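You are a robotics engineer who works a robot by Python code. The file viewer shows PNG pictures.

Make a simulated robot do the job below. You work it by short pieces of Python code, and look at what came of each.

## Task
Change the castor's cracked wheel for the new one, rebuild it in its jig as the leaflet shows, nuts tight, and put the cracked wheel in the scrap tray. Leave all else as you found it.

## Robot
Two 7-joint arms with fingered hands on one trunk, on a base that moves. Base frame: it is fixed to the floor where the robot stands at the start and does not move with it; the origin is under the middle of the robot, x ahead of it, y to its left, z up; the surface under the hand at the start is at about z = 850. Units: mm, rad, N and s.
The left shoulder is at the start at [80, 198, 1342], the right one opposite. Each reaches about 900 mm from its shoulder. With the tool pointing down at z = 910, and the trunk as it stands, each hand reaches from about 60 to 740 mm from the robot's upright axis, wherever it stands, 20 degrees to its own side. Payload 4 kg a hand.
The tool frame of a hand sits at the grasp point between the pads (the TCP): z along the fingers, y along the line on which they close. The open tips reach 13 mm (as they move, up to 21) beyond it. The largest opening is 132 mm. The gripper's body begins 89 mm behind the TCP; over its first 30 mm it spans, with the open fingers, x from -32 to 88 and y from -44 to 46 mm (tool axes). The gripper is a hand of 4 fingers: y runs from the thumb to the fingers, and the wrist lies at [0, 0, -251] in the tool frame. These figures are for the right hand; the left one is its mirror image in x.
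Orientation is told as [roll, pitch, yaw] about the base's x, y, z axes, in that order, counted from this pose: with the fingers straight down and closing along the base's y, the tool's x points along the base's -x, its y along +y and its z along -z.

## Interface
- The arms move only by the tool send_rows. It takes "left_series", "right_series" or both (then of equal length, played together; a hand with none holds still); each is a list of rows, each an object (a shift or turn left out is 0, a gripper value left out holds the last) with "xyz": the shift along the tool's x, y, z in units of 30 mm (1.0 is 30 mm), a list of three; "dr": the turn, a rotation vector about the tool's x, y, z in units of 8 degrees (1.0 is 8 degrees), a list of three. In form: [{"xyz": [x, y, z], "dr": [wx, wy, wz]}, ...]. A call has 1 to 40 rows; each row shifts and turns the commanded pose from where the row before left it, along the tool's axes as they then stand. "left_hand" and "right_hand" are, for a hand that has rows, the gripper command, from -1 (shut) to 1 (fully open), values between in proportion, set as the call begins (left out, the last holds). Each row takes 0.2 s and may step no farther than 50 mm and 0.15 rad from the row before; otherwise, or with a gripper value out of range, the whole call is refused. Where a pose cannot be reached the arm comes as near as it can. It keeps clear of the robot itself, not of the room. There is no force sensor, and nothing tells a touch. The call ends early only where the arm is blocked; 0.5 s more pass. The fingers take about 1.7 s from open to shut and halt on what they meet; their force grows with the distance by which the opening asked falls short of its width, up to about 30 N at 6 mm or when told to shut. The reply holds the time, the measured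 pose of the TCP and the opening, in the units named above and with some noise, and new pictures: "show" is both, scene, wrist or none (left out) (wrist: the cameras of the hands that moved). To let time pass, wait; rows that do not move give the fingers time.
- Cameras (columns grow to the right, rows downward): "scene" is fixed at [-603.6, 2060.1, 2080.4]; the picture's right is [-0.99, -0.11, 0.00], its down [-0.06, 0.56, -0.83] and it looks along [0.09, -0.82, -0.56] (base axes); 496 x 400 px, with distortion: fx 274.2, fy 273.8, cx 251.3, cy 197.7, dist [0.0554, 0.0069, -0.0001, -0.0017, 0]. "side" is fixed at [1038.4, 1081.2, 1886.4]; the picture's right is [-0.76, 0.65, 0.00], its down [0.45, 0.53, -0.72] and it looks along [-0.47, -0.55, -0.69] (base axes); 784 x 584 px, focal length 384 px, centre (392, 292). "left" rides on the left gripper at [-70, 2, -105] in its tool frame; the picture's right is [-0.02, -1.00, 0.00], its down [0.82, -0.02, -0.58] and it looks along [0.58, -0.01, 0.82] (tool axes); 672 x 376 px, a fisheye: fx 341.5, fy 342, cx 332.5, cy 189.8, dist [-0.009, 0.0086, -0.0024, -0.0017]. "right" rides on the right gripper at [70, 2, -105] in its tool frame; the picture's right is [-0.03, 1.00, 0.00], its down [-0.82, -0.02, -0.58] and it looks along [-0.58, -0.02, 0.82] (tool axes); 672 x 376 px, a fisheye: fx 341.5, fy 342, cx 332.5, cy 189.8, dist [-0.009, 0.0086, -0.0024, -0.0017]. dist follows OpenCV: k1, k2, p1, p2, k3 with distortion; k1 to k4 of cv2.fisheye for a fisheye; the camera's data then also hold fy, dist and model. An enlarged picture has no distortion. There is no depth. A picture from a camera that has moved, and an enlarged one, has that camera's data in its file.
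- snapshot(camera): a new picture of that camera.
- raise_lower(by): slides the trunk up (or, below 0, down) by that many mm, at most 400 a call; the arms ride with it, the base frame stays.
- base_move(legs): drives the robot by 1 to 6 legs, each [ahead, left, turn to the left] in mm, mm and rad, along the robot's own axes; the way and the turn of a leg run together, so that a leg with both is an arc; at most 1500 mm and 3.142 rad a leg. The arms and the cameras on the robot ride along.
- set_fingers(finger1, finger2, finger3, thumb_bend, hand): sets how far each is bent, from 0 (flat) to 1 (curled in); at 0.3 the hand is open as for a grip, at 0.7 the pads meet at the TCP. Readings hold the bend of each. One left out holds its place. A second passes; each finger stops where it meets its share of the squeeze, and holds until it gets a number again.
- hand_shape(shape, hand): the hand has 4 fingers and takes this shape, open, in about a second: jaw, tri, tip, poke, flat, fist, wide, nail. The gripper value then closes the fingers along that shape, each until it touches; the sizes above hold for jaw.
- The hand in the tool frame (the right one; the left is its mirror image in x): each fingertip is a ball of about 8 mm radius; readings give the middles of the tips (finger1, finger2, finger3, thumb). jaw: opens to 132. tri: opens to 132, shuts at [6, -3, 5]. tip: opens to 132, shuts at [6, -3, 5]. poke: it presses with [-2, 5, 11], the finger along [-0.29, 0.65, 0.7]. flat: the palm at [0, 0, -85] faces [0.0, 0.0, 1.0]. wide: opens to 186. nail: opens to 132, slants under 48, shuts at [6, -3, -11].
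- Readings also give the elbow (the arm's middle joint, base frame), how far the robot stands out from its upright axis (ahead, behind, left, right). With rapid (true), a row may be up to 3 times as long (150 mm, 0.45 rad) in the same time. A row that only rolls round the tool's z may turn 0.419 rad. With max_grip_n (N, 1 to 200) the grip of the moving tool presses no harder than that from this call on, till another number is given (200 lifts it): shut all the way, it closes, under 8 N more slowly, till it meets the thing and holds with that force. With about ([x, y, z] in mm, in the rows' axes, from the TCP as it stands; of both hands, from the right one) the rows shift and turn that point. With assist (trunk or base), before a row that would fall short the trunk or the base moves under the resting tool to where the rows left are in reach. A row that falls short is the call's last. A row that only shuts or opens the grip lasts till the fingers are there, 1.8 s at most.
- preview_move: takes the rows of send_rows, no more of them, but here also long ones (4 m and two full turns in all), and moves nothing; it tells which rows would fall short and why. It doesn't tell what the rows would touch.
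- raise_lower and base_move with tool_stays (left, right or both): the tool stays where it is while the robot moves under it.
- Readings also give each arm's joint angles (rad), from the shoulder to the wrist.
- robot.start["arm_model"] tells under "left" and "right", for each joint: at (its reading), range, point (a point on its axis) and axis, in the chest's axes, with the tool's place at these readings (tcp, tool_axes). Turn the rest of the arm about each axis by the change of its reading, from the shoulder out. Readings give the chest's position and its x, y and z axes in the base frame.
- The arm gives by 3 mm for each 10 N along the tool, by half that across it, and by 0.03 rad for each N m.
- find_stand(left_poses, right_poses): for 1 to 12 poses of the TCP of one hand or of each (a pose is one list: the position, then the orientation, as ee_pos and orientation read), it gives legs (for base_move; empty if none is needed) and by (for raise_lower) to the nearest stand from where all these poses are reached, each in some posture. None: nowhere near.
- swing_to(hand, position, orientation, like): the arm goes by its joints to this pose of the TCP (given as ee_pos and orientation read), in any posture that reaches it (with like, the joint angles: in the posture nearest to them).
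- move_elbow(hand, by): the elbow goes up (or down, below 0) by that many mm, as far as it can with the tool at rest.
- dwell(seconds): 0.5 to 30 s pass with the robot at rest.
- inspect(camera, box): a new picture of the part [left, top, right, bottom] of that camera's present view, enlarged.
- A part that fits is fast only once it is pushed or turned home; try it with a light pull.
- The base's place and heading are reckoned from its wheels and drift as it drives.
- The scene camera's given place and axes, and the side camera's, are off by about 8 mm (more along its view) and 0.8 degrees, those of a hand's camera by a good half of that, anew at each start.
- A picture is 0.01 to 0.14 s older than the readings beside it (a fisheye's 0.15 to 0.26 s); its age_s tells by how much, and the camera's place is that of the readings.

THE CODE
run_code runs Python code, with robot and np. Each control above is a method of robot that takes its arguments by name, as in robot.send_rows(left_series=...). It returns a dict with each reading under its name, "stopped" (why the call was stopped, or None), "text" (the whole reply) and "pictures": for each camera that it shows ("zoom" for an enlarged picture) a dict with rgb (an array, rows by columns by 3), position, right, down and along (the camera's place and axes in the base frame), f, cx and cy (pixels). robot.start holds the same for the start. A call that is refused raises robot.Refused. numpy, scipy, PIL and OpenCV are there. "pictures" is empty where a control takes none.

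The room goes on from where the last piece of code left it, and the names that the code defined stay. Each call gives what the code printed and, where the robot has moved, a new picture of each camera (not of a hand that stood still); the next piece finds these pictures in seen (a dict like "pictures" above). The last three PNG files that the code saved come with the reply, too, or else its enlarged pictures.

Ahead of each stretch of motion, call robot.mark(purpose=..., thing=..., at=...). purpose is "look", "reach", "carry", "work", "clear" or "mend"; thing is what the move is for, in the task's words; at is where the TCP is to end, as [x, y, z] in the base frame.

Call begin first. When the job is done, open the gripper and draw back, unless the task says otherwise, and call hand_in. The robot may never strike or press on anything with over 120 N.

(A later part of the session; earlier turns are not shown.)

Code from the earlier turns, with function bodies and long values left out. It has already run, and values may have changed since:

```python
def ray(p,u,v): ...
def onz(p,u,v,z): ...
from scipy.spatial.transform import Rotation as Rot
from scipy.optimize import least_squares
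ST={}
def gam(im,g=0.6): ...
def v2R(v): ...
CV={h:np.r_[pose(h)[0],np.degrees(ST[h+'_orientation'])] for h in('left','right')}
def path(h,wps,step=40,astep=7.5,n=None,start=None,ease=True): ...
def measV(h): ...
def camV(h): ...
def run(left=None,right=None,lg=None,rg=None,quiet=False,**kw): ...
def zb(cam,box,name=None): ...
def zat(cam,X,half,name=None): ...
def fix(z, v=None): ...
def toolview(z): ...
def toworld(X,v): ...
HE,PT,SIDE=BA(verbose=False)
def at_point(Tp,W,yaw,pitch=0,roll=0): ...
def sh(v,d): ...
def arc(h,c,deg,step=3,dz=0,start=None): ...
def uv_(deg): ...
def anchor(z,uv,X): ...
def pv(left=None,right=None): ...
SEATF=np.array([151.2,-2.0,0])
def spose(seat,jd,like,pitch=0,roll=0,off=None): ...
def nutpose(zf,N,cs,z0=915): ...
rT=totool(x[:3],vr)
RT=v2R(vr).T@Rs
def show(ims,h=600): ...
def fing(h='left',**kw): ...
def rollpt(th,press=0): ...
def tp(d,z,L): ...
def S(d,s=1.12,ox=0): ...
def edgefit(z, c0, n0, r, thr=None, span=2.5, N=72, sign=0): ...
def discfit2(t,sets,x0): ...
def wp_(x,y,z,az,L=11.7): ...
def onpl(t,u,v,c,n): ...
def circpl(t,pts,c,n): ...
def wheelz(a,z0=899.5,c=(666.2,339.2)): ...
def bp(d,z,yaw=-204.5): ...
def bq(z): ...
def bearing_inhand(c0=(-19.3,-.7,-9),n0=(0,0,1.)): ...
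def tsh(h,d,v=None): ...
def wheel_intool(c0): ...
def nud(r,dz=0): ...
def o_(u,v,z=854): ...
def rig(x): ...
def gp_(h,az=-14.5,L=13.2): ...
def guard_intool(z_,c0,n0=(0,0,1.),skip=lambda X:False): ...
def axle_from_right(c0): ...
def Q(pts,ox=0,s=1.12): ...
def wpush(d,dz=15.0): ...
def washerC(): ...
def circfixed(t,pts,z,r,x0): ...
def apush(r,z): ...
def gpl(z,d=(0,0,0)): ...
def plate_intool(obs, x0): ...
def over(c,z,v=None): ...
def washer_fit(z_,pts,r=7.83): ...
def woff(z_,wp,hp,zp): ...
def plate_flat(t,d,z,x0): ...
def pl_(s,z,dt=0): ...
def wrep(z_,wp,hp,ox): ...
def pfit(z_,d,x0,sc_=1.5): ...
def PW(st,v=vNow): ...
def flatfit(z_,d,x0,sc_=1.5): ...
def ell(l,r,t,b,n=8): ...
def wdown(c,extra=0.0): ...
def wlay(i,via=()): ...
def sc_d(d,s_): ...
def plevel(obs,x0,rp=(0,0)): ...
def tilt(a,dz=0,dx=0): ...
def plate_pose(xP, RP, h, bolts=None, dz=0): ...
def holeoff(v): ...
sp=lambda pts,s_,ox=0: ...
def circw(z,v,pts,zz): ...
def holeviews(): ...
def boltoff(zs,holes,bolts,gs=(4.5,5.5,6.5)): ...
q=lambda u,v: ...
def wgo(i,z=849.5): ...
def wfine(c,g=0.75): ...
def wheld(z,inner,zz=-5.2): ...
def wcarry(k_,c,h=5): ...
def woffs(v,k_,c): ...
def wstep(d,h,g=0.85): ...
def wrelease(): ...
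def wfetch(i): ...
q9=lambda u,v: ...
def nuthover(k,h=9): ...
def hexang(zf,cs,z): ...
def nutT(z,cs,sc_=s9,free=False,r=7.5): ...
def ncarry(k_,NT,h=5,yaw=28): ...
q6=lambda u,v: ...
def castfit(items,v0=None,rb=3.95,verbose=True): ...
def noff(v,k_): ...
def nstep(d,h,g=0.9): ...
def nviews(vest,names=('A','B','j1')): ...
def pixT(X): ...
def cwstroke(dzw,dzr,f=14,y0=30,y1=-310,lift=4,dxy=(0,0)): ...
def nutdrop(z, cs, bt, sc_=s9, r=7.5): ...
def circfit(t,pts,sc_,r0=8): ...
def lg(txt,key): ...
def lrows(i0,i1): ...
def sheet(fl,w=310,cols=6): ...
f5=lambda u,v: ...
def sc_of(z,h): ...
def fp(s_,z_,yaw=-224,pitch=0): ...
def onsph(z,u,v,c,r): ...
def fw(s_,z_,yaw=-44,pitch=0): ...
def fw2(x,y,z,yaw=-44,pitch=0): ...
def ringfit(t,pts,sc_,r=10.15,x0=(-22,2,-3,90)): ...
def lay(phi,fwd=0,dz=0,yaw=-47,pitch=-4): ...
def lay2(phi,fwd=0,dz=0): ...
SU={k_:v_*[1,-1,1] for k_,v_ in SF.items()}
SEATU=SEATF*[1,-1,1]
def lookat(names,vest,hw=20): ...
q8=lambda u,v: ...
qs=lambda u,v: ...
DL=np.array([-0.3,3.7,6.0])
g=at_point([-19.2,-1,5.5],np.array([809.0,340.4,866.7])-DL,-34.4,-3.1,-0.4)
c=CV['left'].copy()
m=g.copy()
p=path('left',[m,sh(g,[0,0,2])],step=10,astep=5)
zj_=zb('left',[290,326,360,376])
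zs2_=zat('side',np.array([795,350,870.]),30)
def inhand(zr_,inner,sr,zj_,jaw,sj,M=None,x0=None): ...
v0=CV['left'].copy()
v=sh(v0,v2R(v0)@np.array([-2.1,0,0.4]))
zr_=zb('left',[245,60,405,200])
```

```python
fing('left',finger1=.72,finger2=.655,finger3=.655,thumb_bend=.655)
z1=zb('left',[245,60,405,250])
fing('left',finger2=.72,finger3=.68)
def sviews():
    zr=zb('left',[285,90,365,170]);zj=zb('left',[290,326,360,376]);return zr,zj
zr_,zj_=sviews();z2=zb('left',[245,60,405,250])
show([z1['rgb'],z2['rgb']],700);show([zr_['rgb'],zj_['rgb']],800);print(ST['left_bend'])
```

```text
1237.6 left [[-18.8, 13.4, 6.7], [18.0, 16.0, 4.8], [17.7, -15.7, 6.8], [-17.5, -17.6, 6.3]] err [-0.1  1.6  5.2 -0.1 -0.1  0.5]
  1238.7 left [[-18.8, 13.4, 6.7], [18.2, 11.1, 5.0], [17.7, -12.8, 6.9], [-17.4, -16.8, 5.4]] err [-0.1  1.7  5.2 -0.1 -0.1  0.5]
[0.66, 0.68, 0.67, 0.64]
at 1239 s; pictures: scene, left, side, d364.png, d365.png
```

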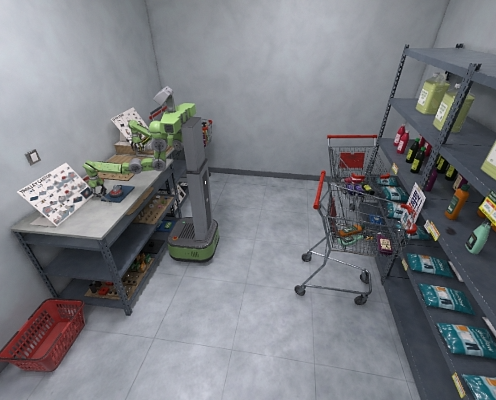

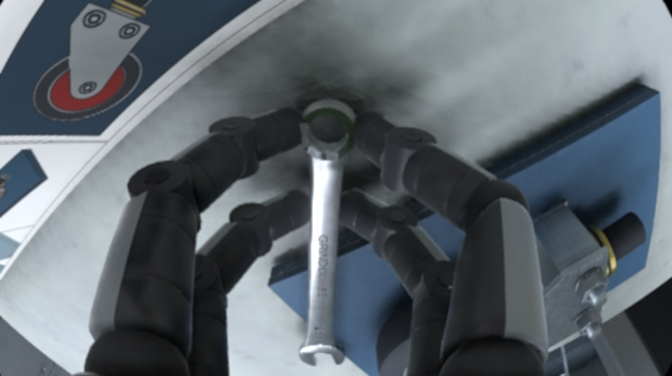

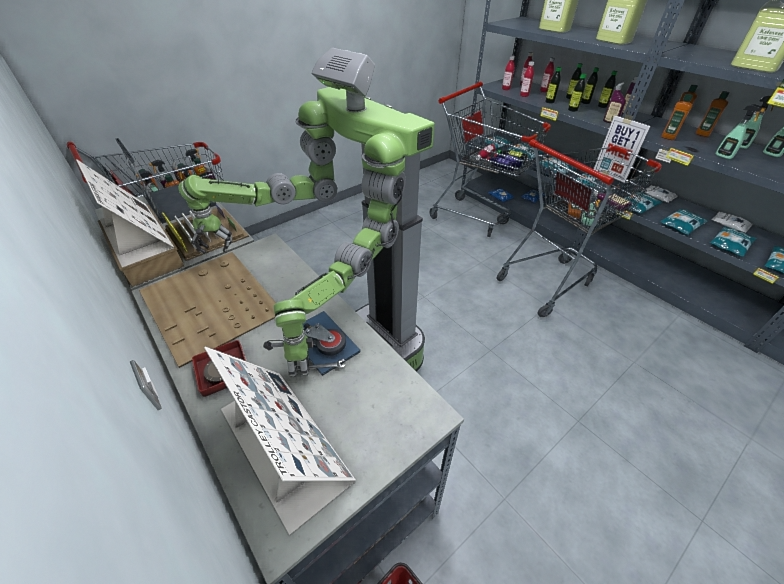

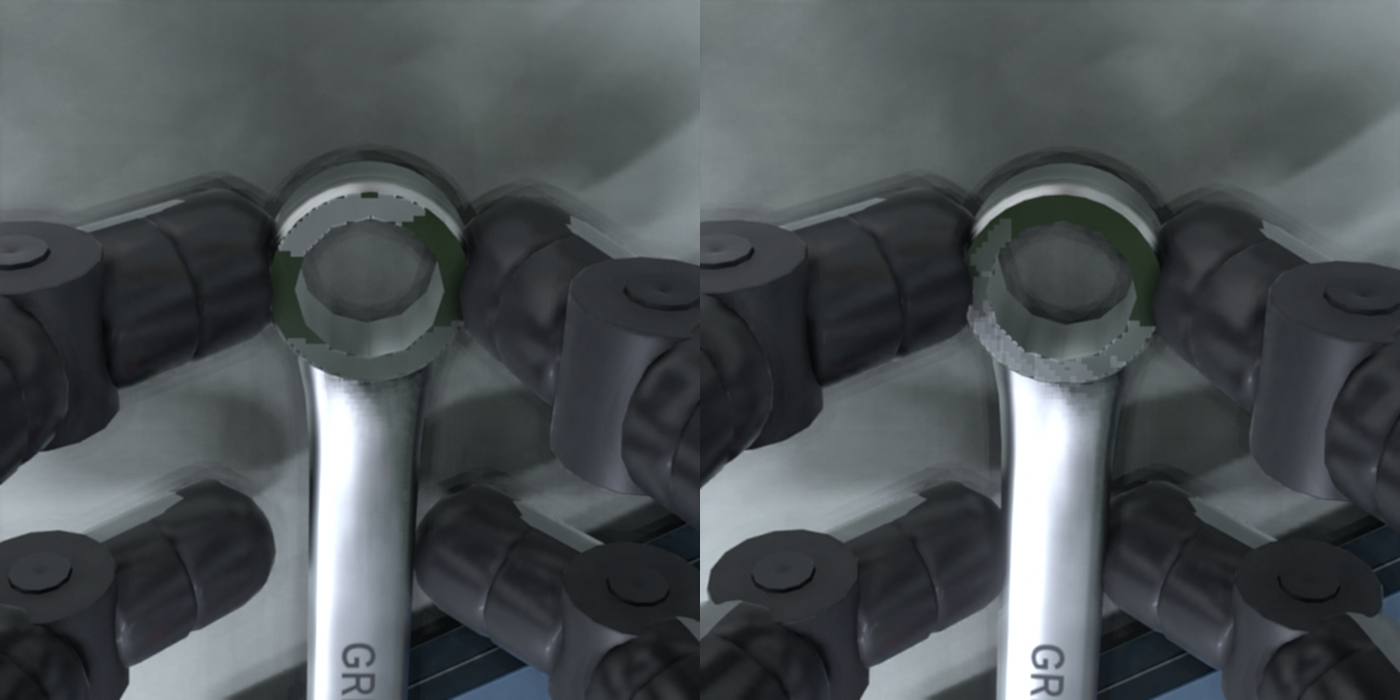

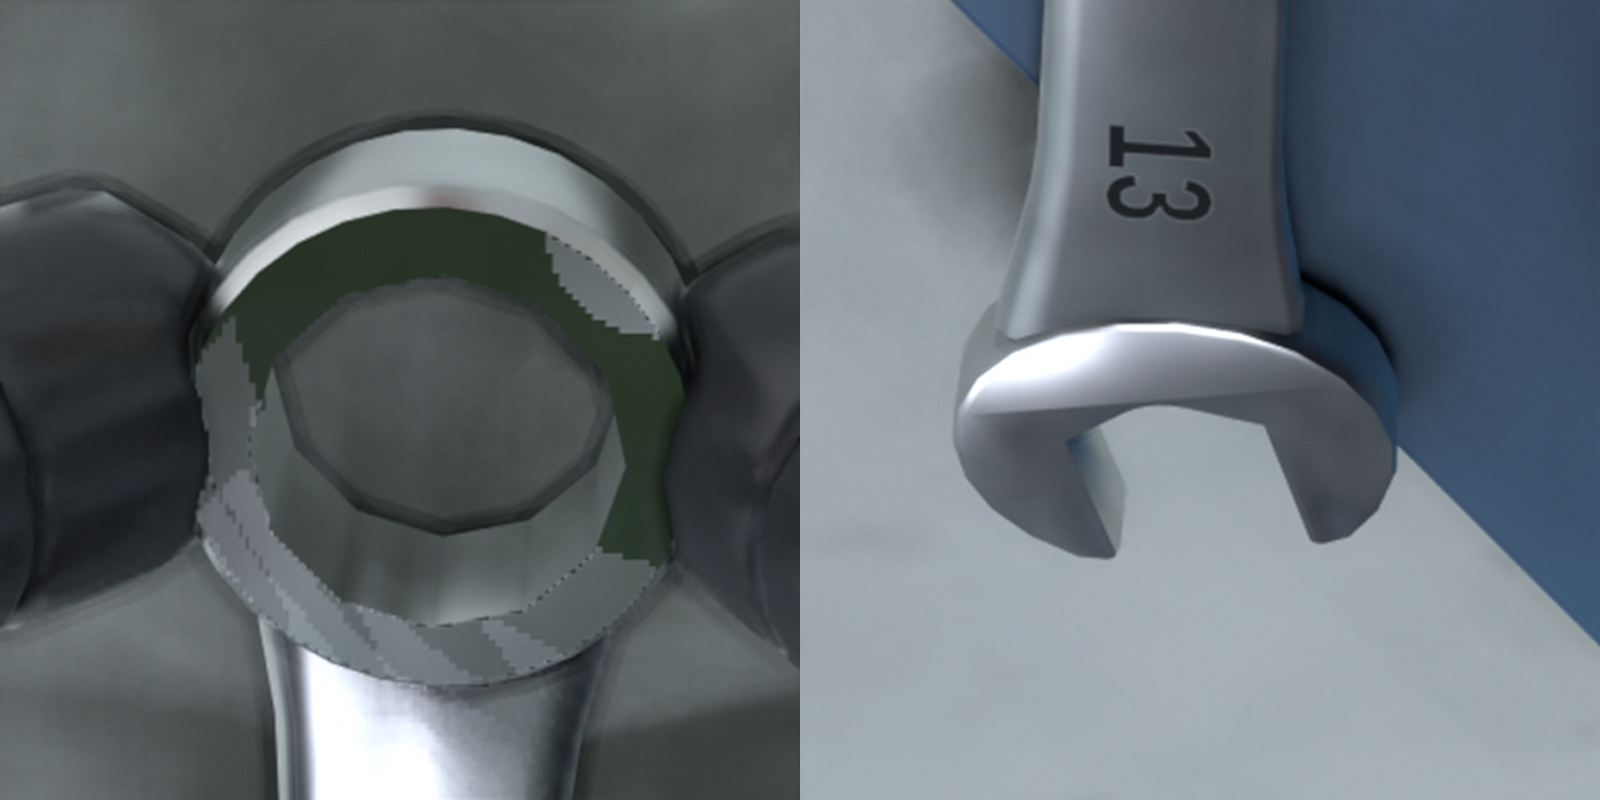

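```python
v0=CV['left'].copy()
robot.mark(purpose='carry',thing='spanner to nut C',at=[840,185,912])
run(left=[sh(v0,[0,0,3]),sh(v0,[2,-1,10]),sh(v0,[5,-2,20]),sh(v0,[6,-3,26])]+[sh(v0,[6,-3,26])]*2)
zr_,zj_=sviews();show([zr_['rgb'],zj_['rgb']],800);print(ST['left_fingertips'])
ztr=zat('side',np.array([930,180,870.]),110);zC=zat('side',(PT['B']+PT['C'])/2-[0,0,5],28);show([ztr['rgb'],zC['rgb']],690)
```

```text
1240.5 l cmd [801.6 344.4 892.9  -0.4  -3.1 -34.4] err [-0.87  1.74  4.24  0.06 -0.11  0.54] camerr [-0.78  2.49  3.27 -0.11 -0.14  0.49] w 15.7 q [0.33, 0.213, 1.166, 0.429, 0.841, -2.224, 1.456] chestz 1273.6
[[-18.7, 14.6, 6.4], [18.2, 11.1, 5.0], [17.7, -12.8, 6.9], [-17.4, -16.8, 5.4]]
at 1241 s; pictures: scene, left, side, d366.png, d367.png
```

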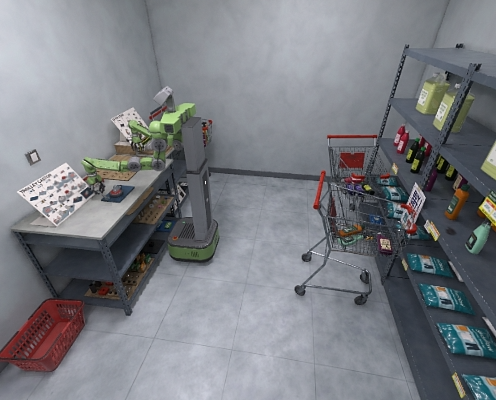

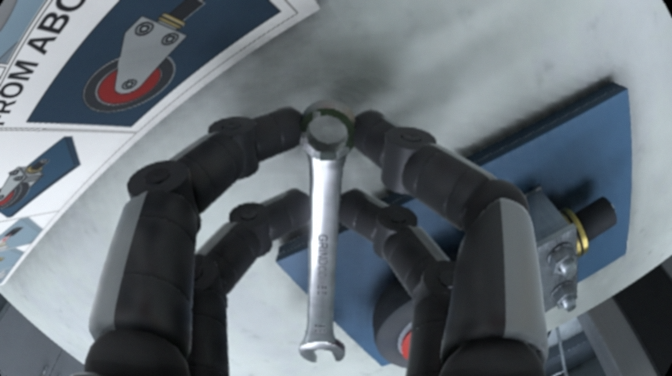

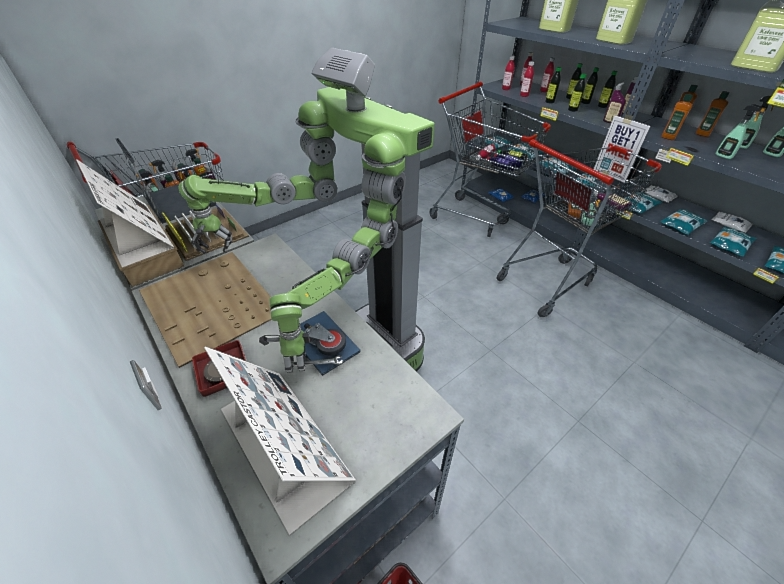

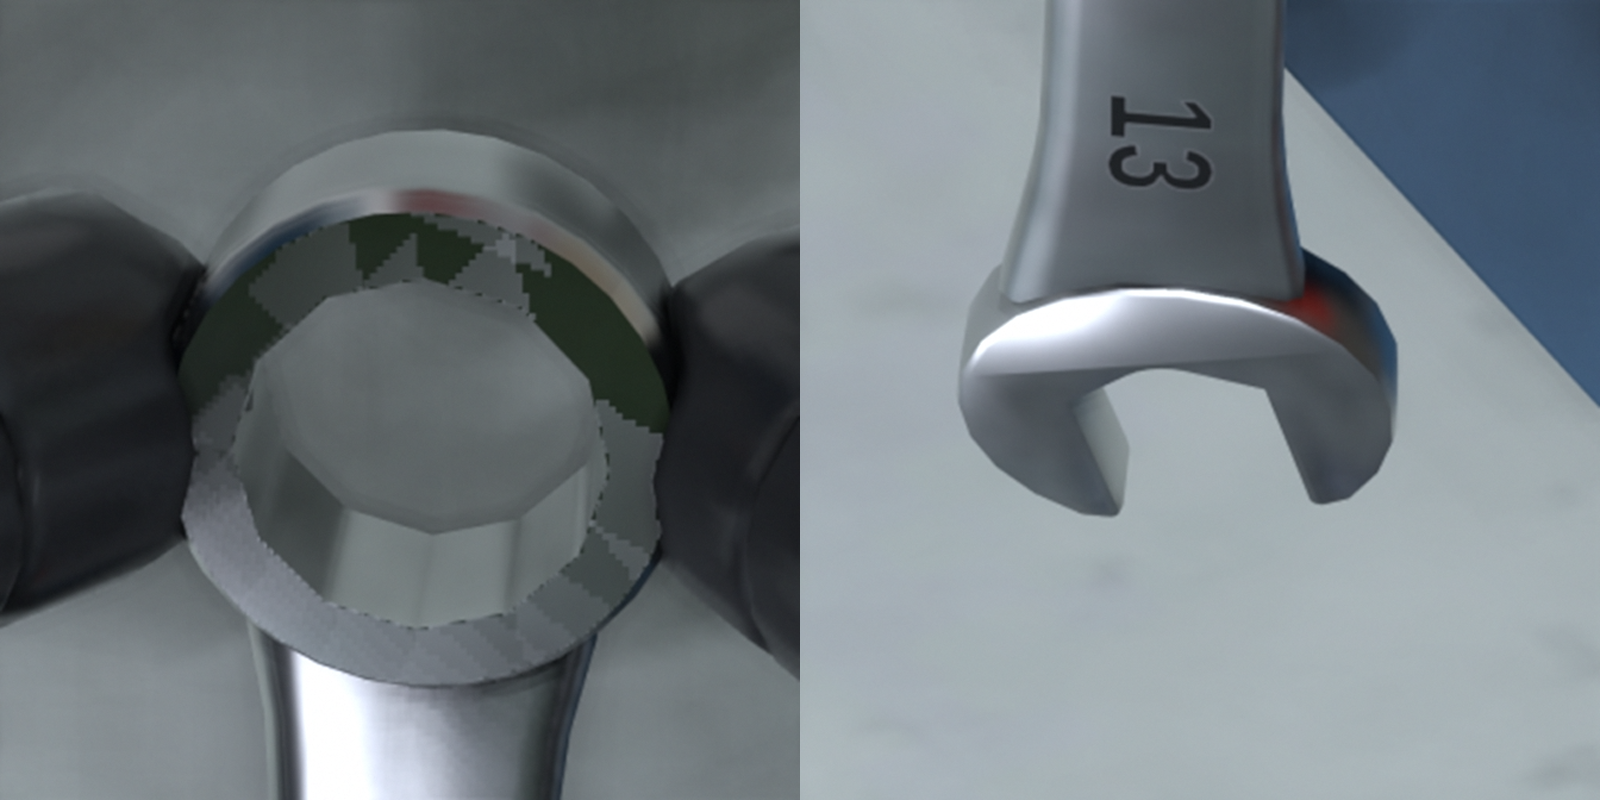

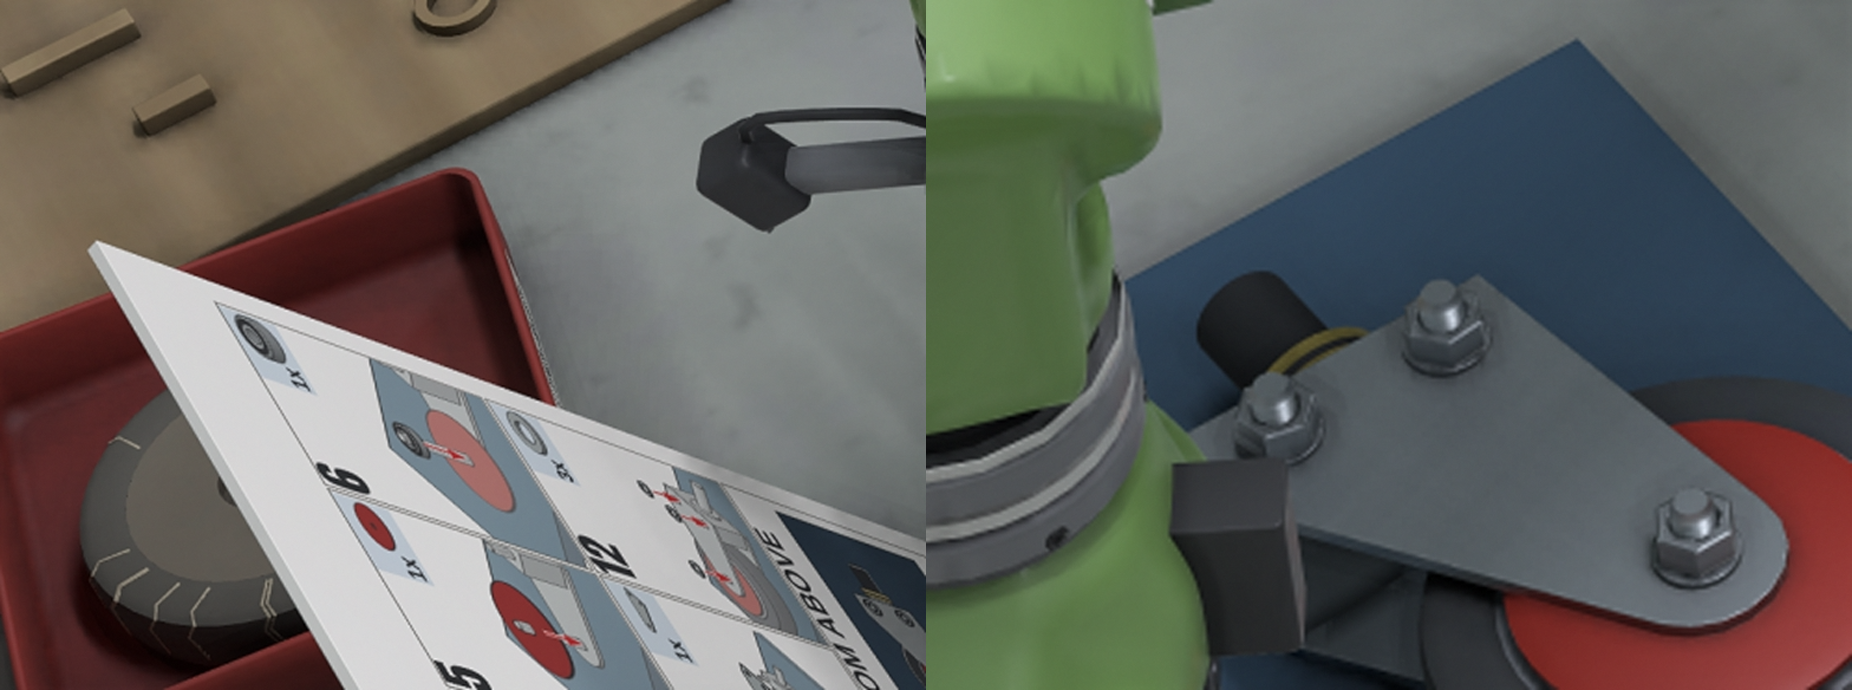

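```python
sj=800/zj_['rgb'].shape[0]
r_,R_=inhand(zr_,[(424,281),(522,309),(588,380),(609,470),(584,551),(515,612),(419,629),(326,602),(259,535),(235,453),(258,368),(327,299)],800/672,zj_,{'tipA':(1113-800,514),'tipB':(1319-800,502),'cA':(1073-800,403),'cB':(1266-800,388)},sj)
st=690/ztr['rgb'].shape[0];tf=fix(ztr)
for z_ in (880,890): print(z_,onz(tf,470/st,172/st,z_).round(0),onz(tf,552/st,395/st,z_).round(0))
```

```text
ring mid [-18.53  -1.99   4.67] roll,pitch,yaw [3.42 1.97 0.85] seat [132.59  -1.75  -0.63] handle@front [18.4 -1.4  3.4] res 1.9
880 [895. 126. 880.] [913. 219. 880.]
890 [897. 135. 890.] [915. 227. 890.]
at 1241 s; pictures: none, as the robot has not moved
```

```python
rT=r_.copy();RT=R_.copy();SEAT_=SEATU;JD=-14.6;DL=np.array([-0.3,3.2,5.0])
NC=PT['C'].copy();NB0=PT['B'].copy();NA=PT['A'].copy()
jd=158.3;like=CV['left'].copy()
pre=spose(np.r_[NC[:2]-26*uv_(jd)[:2],913.5],jd,like)
w1=spose([722,385,921],159,like);w2=spose([744,305,925],158.5,like);w3=spose([738,263,918],jd,like)
print(pre.round(1));p=path('left',[w1,w2,w3,pre],step=28,astep=5)
robot.mark(purpose='carry',thing='spanner to nut C',at=list(pre[:3].round(1)))
if pv(left=p):
    run(left=p+[pre]*2)
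    def jviews(N,hs=20):
        zj=zb('left',[285,316,365,376]);zs=zat('side',N-[0,0,6],hs);zr=zb('left',[285,90,365,170]);return zj,zs,zr
    zj_,zs_,zr_=jviews(NC+[10,-5,0],22);show([zj_['rgb'],zs_['rgb']],690);print(zj_['rgb'].shape,zs_['rgb'].shape,ST['left_fingertips'])
```

```text
[840.  180.7 912.6   3.4  -2.  -35.6]
every row is in reach
1242.7 l cmd [840.  180.7 912.6   3.4  -2.  -35.6] err [ 0.68  0.92  7.17 -0.07 -0.28  0.56] camerr [ 0.55  2.35  5.56 -0.01 -0.33  0.53] w 15.7 q [-0.028, 0.265, 1.216, 0.335, 0.733, -2.176, 1.751] chestz 1273.6
(672, 672, 3) (584, 784, 3) [[-18.7, 14.6, 6.4], [18.2, 11.1, 5.0], [17.7, -12.8, 6.9], [-17.4, -16.8, 5.4]]
at 1243 s; pictures: scene, left, side, d368.png
```

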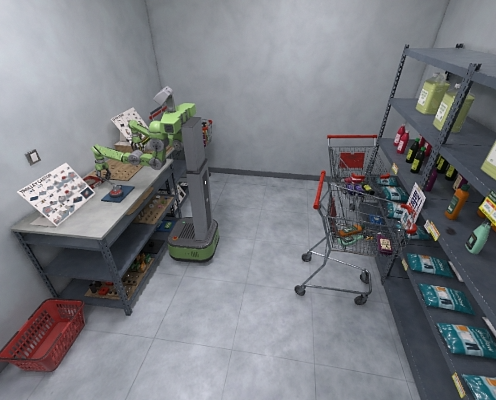

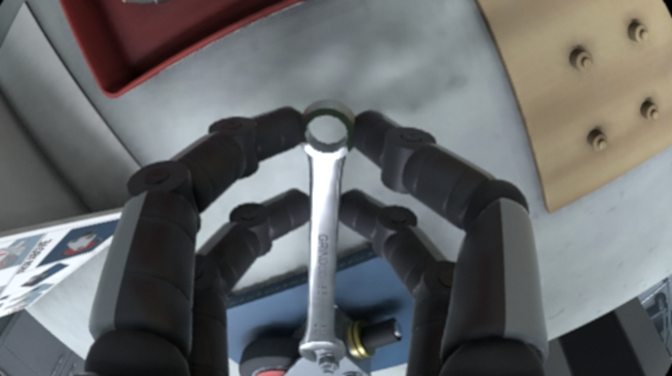

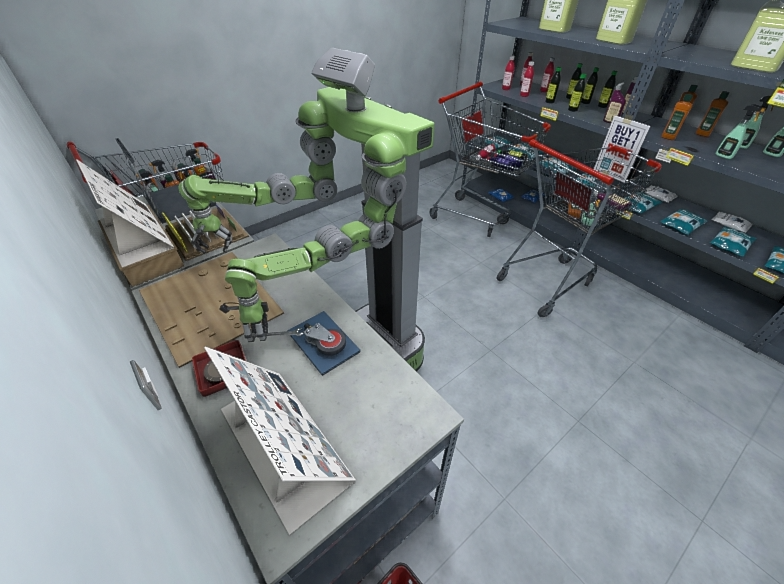

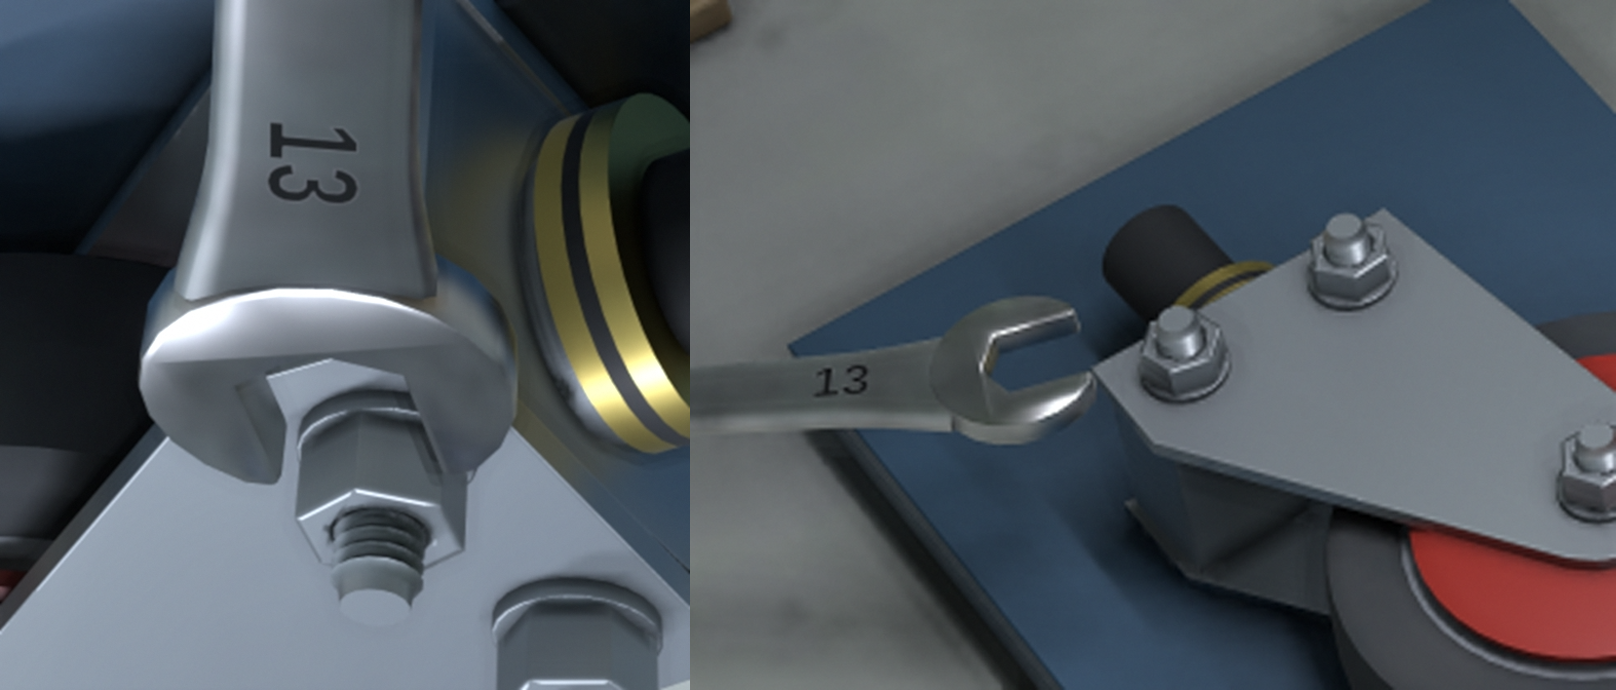

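```python
def jf(zj,zs,N,topL,jawL,topS=None,jawS=None,nutL=None,H=690,ring=None):
    sl=H/zj['rgb'].shape[0];ql=lambda u,v:(u/sl,v/sl);ss_=H/zs['rgb'].shape[0];qs_=lambda u,v:((u-H)/ss_,v/ss_)
    v=np.r_[CV['left'][:3]+DL,(measV('left')[3:]+camV('left')[3:])/2]
    b=fix(zj,v);d=ray(b,*ql(*topL));o=N-b['position'];sft=o-d*(o@d);v[:3]+=sft
    s=anchor(zs,qs_(*topS),N) if topS else None
    rt=rT if ring is None else ring
    def pose_(x):
        vv_=v.copy();vv_[:3]+=d*x[6];return vv_,x[:3],Rot.from_euler('xyz',x[3:6],degrees=True).as_matrix()
    def f(x):
        vv_,p,R=pose_(x);E=[];b=fix(zj,vv_)
        for k_,uv in jawL.items(): E+=list(np.cross(p+R@SU[k_]-b['position'],ray(b,*ql(*uv)))/0.15)
        if s is not None:
            for k_,uv in jawS.items(): E+=list(np.cross(p+R@SU[k_]-s['position'],ray(s,*qs_(*uv)))/0.3)
        return np.r_[E,(p-toworld(rt,vv_))/0.7,x[6]/2.5,x[3]/3]
    r=least_squares(f,np.r_[toworld(rt,v),0,0,v[5]+180,0],loss='soft_l1');vv_,p,R=pose_(r.x)
    W=p+R@SEATU;jd_=r.x[5]+14.6;dd=W-N
    print('hand d',(vv_-CV['left']).round(1)[:3],'spanner rpy',r.x[3:6].round(1),'res',np.abs(r.fun).max().round(1))
    print('seat',W.round(1),'jd',round(jd_,1),'along',round(dd@uv_(jd_),1),'lat',round(dd@uv_(jd_+90),1))
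    if nutL: print('nut',nutpose(fix(zj,vv_),N,[ql(*c) for c in nutL]))
    return W,jd_,vv_
W,jd_,vr=jf(zj_,zs_,NC,(376,608),{'tipA':(274,482),'tipB':(458,474),'cA':(233,387),'cB':(407,375)},(1177,321),{'tipA':(1088,373),'tipB':(1076,310),'cA':(990,392),'cB':(992,338)},[(357,490),(440,507),(465,549),(298,519),(323,562)])
```

```text
anchor side [-0.3 -0.1  0.2]
hand d [0.9 2.  8.1] spanner rpy [ -0.9   0.5 144.2] res 4.3
seat [731.2 257.  915.6] jd 158.8 along -27.2 lat 2.5
nut (np.float64(914.37), np.float64(43.0), np.float64(2.0))
at 1243 s; pictures: none, as the robot has not moved
```

```python
def lineup(W,jd,N,jt,h,al,vr,n=2):
    c=CV['left'].copy();piv=W-(vr[:3]-c[:3]);v=arc('left',piv,(jt-jd)+1e-6,99,start=c)[-1]
    tgt=np.r_[N[:2],h]+al*uv_(jt);v=sh(v,tgt-W);m=(c+v)/2;dv=v[:3]-c[:3];a=dv@uv_(jt);m[:3]=v[:3]-0.55*a*uv_(jt);m[5]=v[5]
    return [(c+m)/2,m,v] if abs(jt-jd)>2 else [m,v]
p=lineup(W,jd_,NC,161.5,912.0,-19,vr);print(np.array(p).round(1))
robot.mark(purpose='reach',thing='spanner onto nut C',at=list(p[-1][:3].round(1)))
run(left=p+[p[-1]]*2)
zj_,zs_,zr_=jviews(NC+[10,-5,0],22);show([zj_['rgb'],zs_['rgb']],690)
```

```text
[[840.2 185.7 910.8   3.4  -2.  -34.2]
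 [840.3 190.8 909.    3.4  -2.  -32.9]
 [836.9 191.9 909.    3.4  -2.  -32.9]]
1243.8 l cmd [836.9 191.9 909.    3.4  -2.  -32.9] err [ 1.98  3.17  6.92 -0.07 -0.22  0.19] camerr [ 2.61  2.46  6.13 -0.03 -0.22  0.2 ] w 15.7 q [-0.005, 0.253, 1.222, 0.335, 0.728, -2.168, 1.763] chestz 1275.3
at 1244 s; pictures: scene, left, side, d369.png
```

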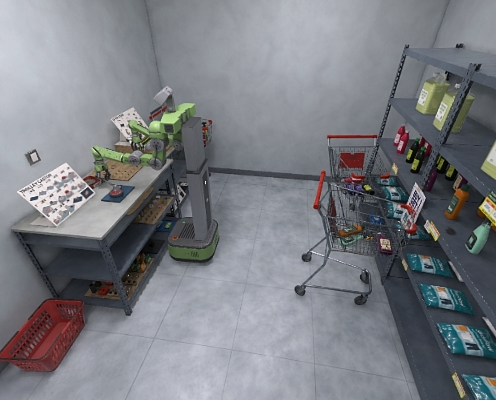

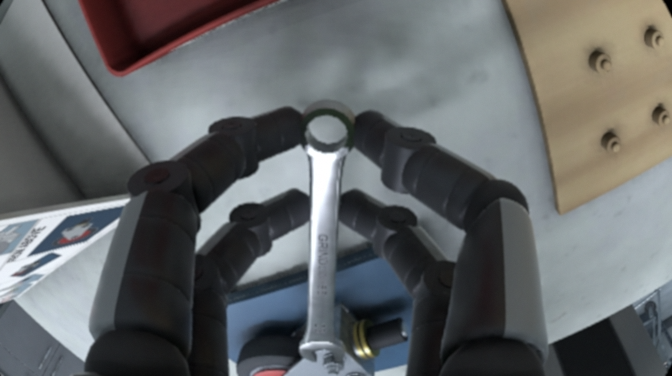

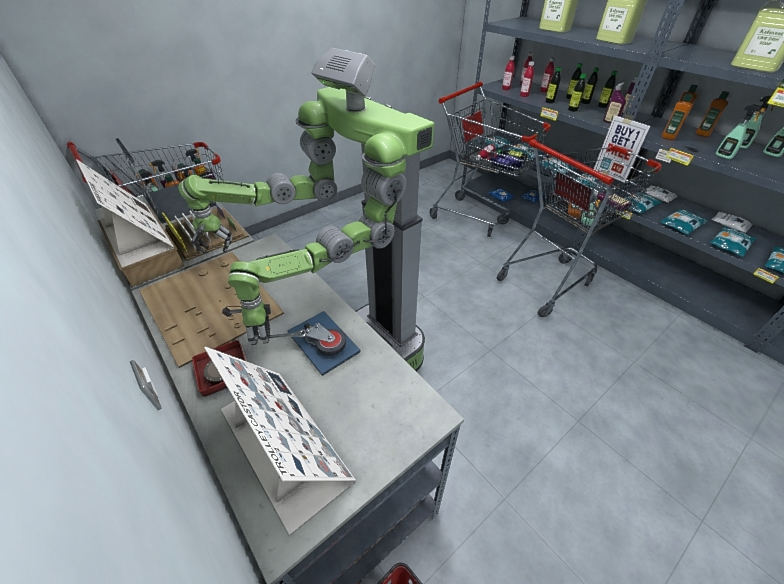

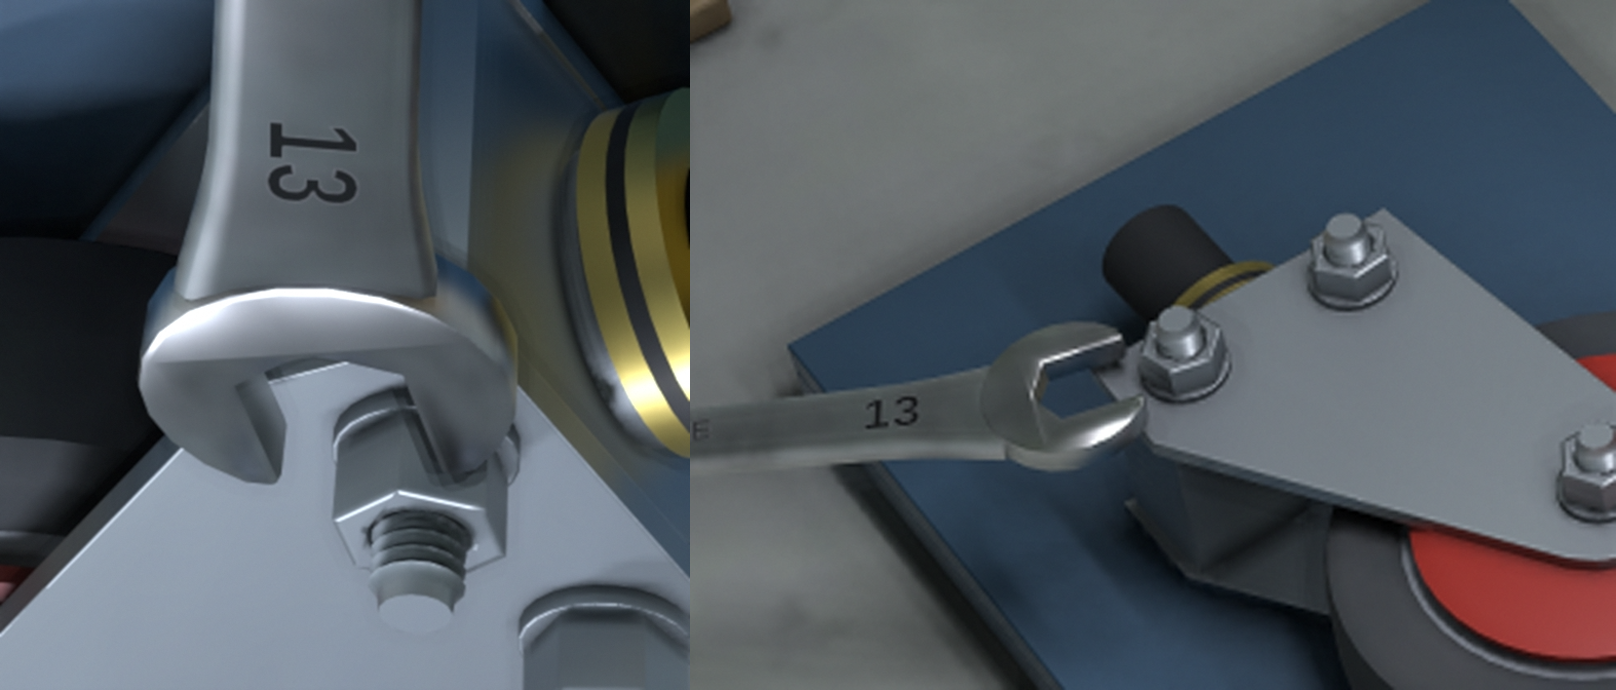

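```python
JL={'tipA':(274,482),'tipB':(458,474),'cA':(233,387),'cB':(407,375)}
W,jd_,vr=jf(zj_,zs_,NC,(415,613),JL,(1177,321),{'tipA':(1139,398),'tipB':(1121,336),'cA':(1039,421),'cB':(1040,365)},[(398,492),(482,510),(504,554),(335,521),(359,566)])
```

```text
anchor side [-0.3 -0.1  0.2]
hand d [2.4 3.2 7.6] spanner rpy [ -0.8   0.4 146.6] res 5.1
seat [726.8 264.9 911.7] jd 161.2 along -20.4 lat -2.5
nut (np.float64(914.48), np.float64(44.0), np.float64(3.1))
at 1244 s; pictures: none, as the robot has not moved
```

```python
def trim(W,jd,N,jt,h,al,vr,g=0.8):
    lat=(W-N)@uv_(jd+90);W2=W-(1-g)*lat*uv_(jd+90);return lineup(W2,jd,N,jt,h,al,vr)
p=trim(W,jd_,NC,162.2,911.8,-18.5,vr,0.85)
run(left=p+[p[-1]]*2)
zj_,zs_,zr_=jviews(NC+[10,-5,0],22);show([zj_['rgb'],zs_['rgb']],690)
```

```text
1244.7 l cmd [835.8 192.8 909.    3.4  -2.  -31.9] err [ 3.01  0.36  5.66 -0.13 -0.22  0.2 ] camerr [ 3.39  1.22  5.67 -0.04 -0.23  0.15] w 15.7 q [-0.005, 0.25, 1.223, 0.333, 0.724, -2.164, 1.777] chestz 1275.3
at 1245 s; pictures: scene, side, d370.png
```

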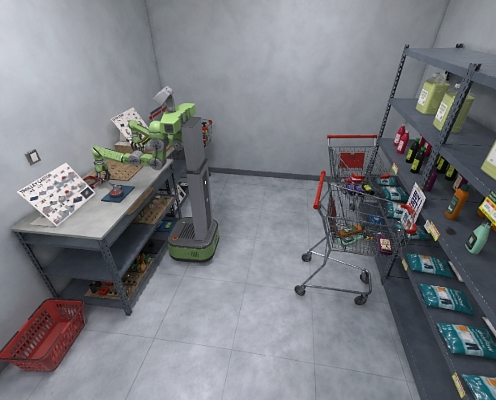

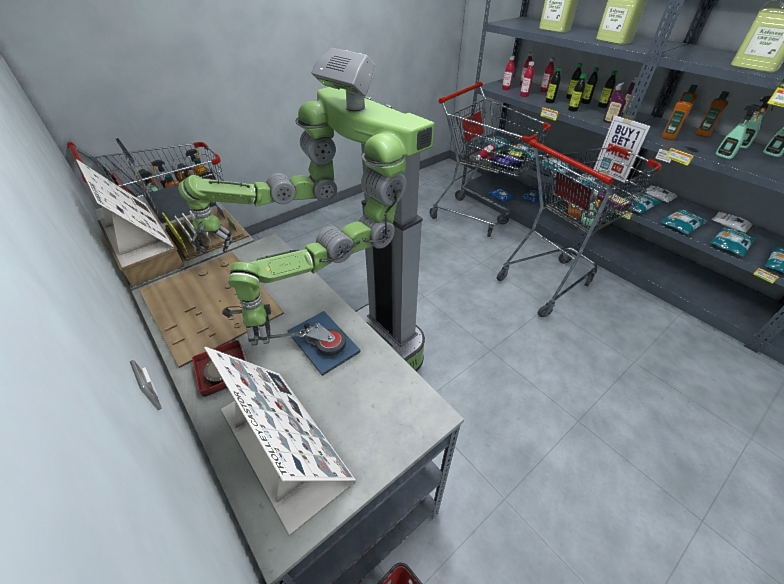

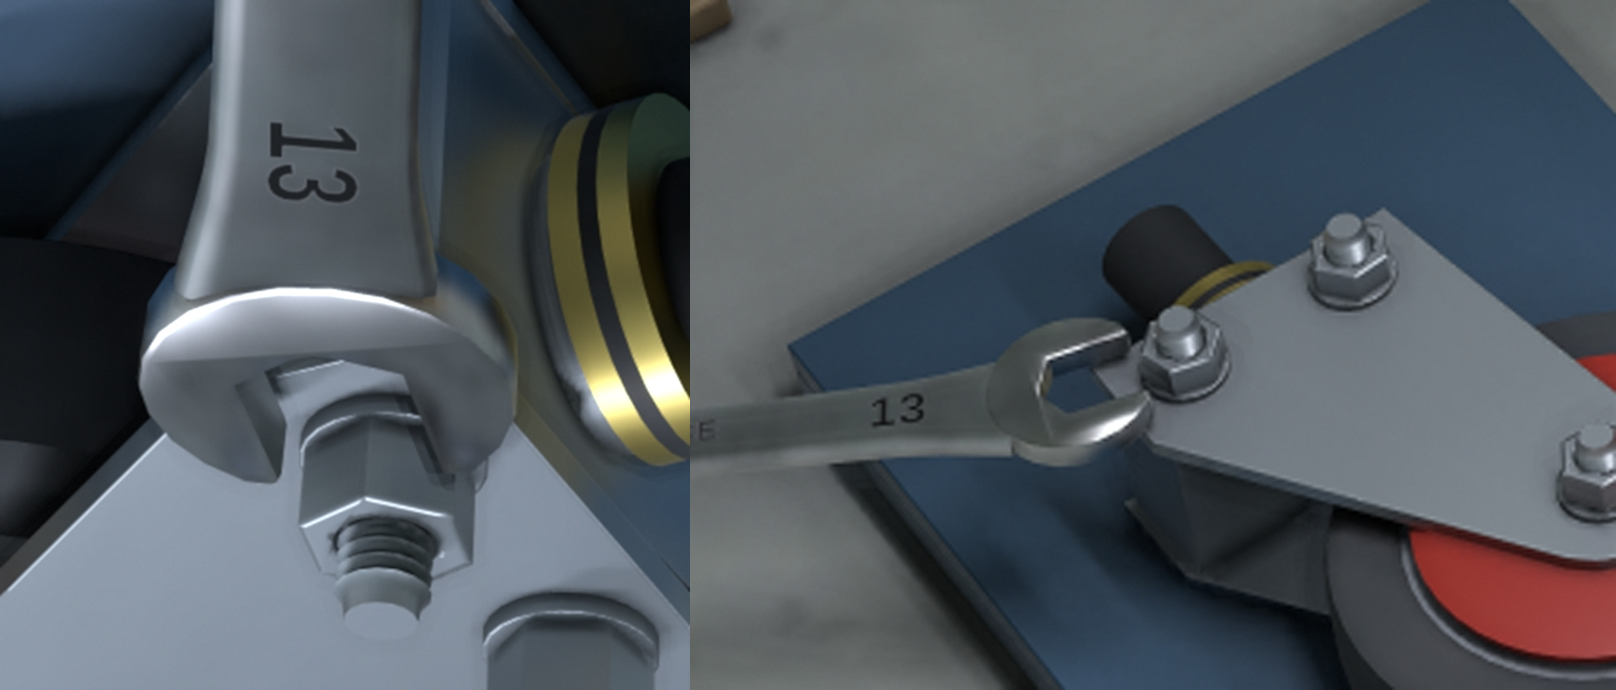

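```python
W,jd_,vr=jf(zj_,zs_,NC,(381,621),JL,(1177,321),{'tipA':(1146,392),'tipB':(1127,331),'cA':(1046,418),'cB':(1046,361)},[(366,498),(449,517),(472,562),(301,527),(324,572)])
def slidein(W,jd,N,vr,h=911.7,depth=0.3,g=0.6):
    c=CV['left'].copy();al=(W-N)@uv_(jd);lat=(W-N)@uv_(jd+90);L=-al+depth;out=[]
    for f in (0.12,0.28,0.46,0.66,0.86,1.0):
        out.append(sh(c,f*L*uv_(jd)-min(1,f*5)*(g*lat*uv_(jd+90)+np.array([0,0,g*(W[2]-h)]))))
    return out
if abs((W-NC)@uv_(jd_+90))<1.0:
    p=slidein(W,jd_,NC,vr);run(left=p+[p[-1]]*2)
    zj_,zs_,zr_=jviews(NC+[3,0,0],22);show([zj_['rgb'],zs_['rgb']],690);print(ST['left_fingertips'])
```

```text
anchor side [-0.3 -0.1  0.2]
hand d [2.8 2.7 6.4] spanner rpy [ -0.8   0.4 147.6] res 6.2
seat [724.8 263.5 910.5] jd 162.2 along -18.9 lat -0.2
nut (np.float64(914.42), np.float64(44.0), np.float64(3.0))
1246.4 l cmd [817.5 198.6 909.8   3.4  -2.  -31.9] err [ 2.53 -0.53  4.53 -0.13 -0.22  0.2 ] camerr [ 2.69  1.17  3.65 -0.03 -0.3   0.36] w 15.7 q [0.007, 0.136, 1.325, 0.367, 0.745, -2.196, 1.784] chestz 1273.4
[[-18.7, 14.6, 6.4], [18.2, 11.1, 5.0], [17.7, -12.8, 6.9], [-17.4, -16.8, 5.4]]
at 1246 s; pictures: scene, left, side, d371.png
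```

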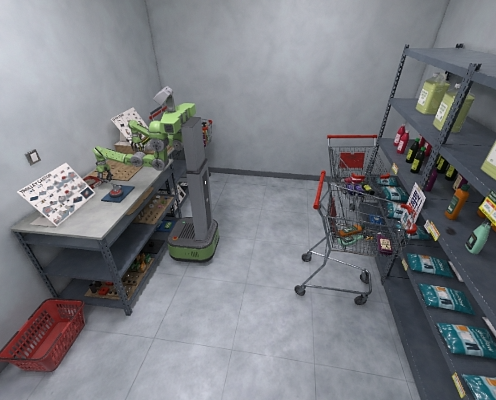

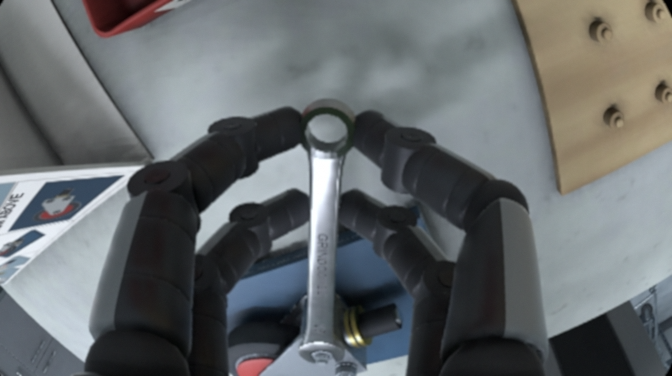

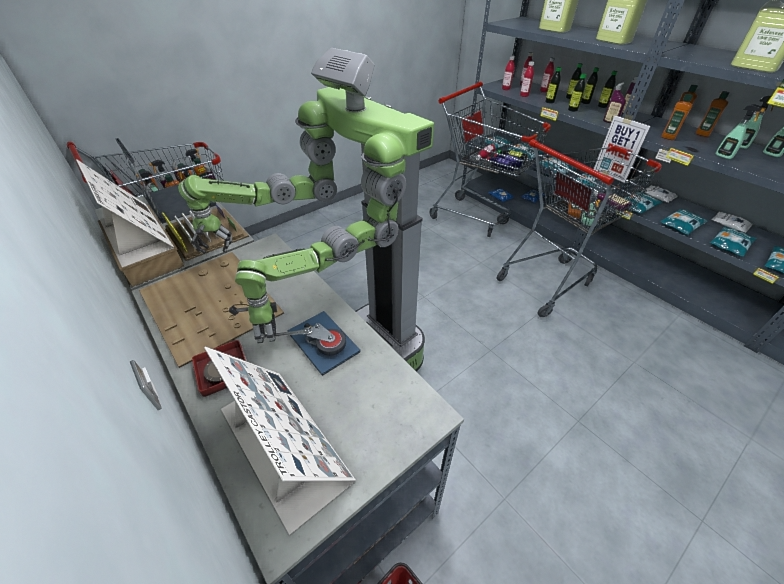

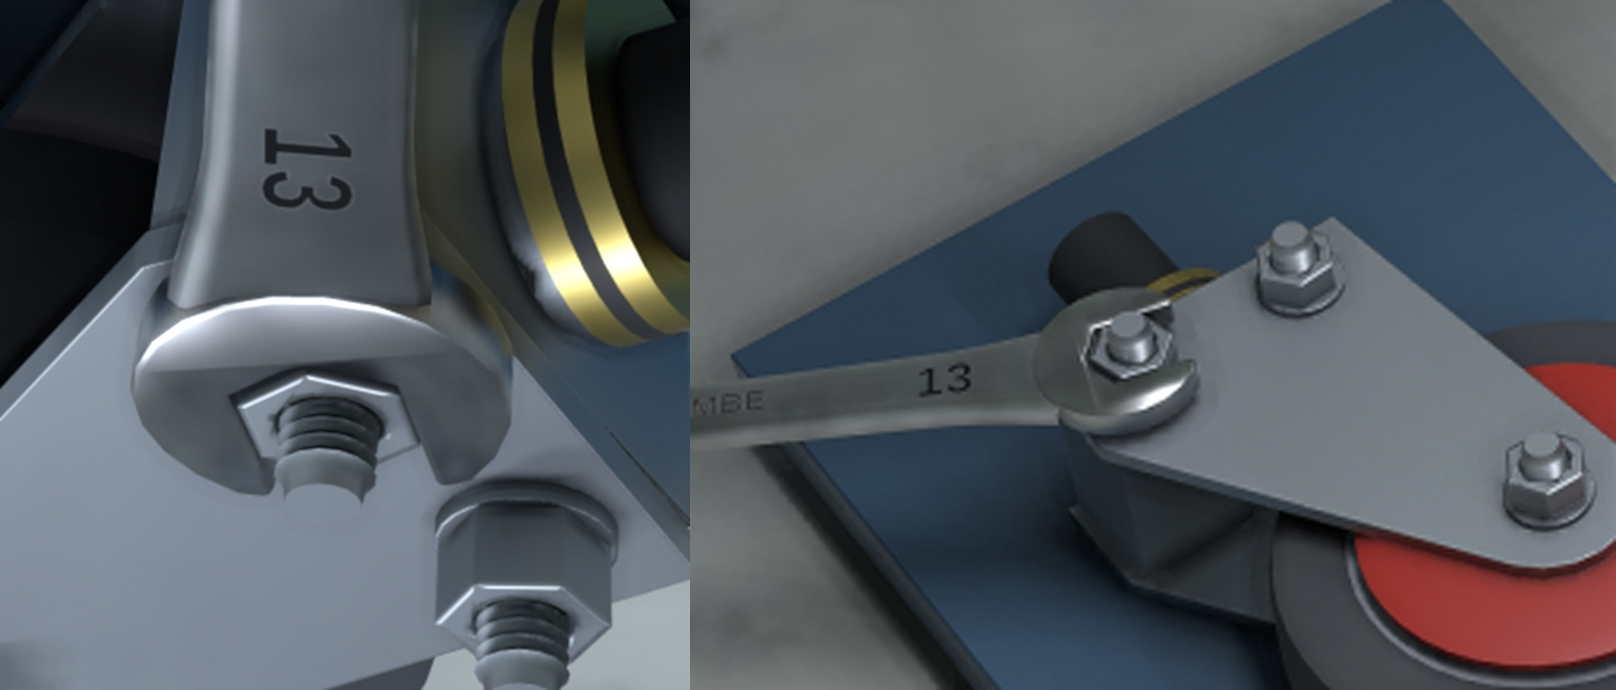

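```python
pivC=NC-np.array([2.5,1.5,0])
p=arc('left',pivC,-30,3,dz=0.3)
robot.mark(purpose='work',thing='tighten nut C with the spanner',at=list(p[-1][:3].round(1)))
run(left=p+[p[-1]]*2)
zj_,zs_,zr_=jviews(NC+[3,0,0],22);show([zj_['rgb'],zs_['rgb']],690);print(ST['left_fingertips'])
```

```text
1249.2 l cmd [767.8 151.3 910.1   3.4  -2.  -61.9] err [3.01 0.45 4.43 0.1  0.01 0.46] camerr [ 3.25  1.43  3.78 -0.12 -0.09  0.41] w 15.3 q [-0.082, -0.14, 1.496, 0.527, 0.826, -2.281, 1.412] chestz 1273.4
[[-18.7, 14.6, 6.4], [17.7, 11.7, 5.8], [17.3, -11.4, 5.6], [-19.2, -16.5, 6.1]]
at 1249 s; pictures: scene, left, side, d372.png
```

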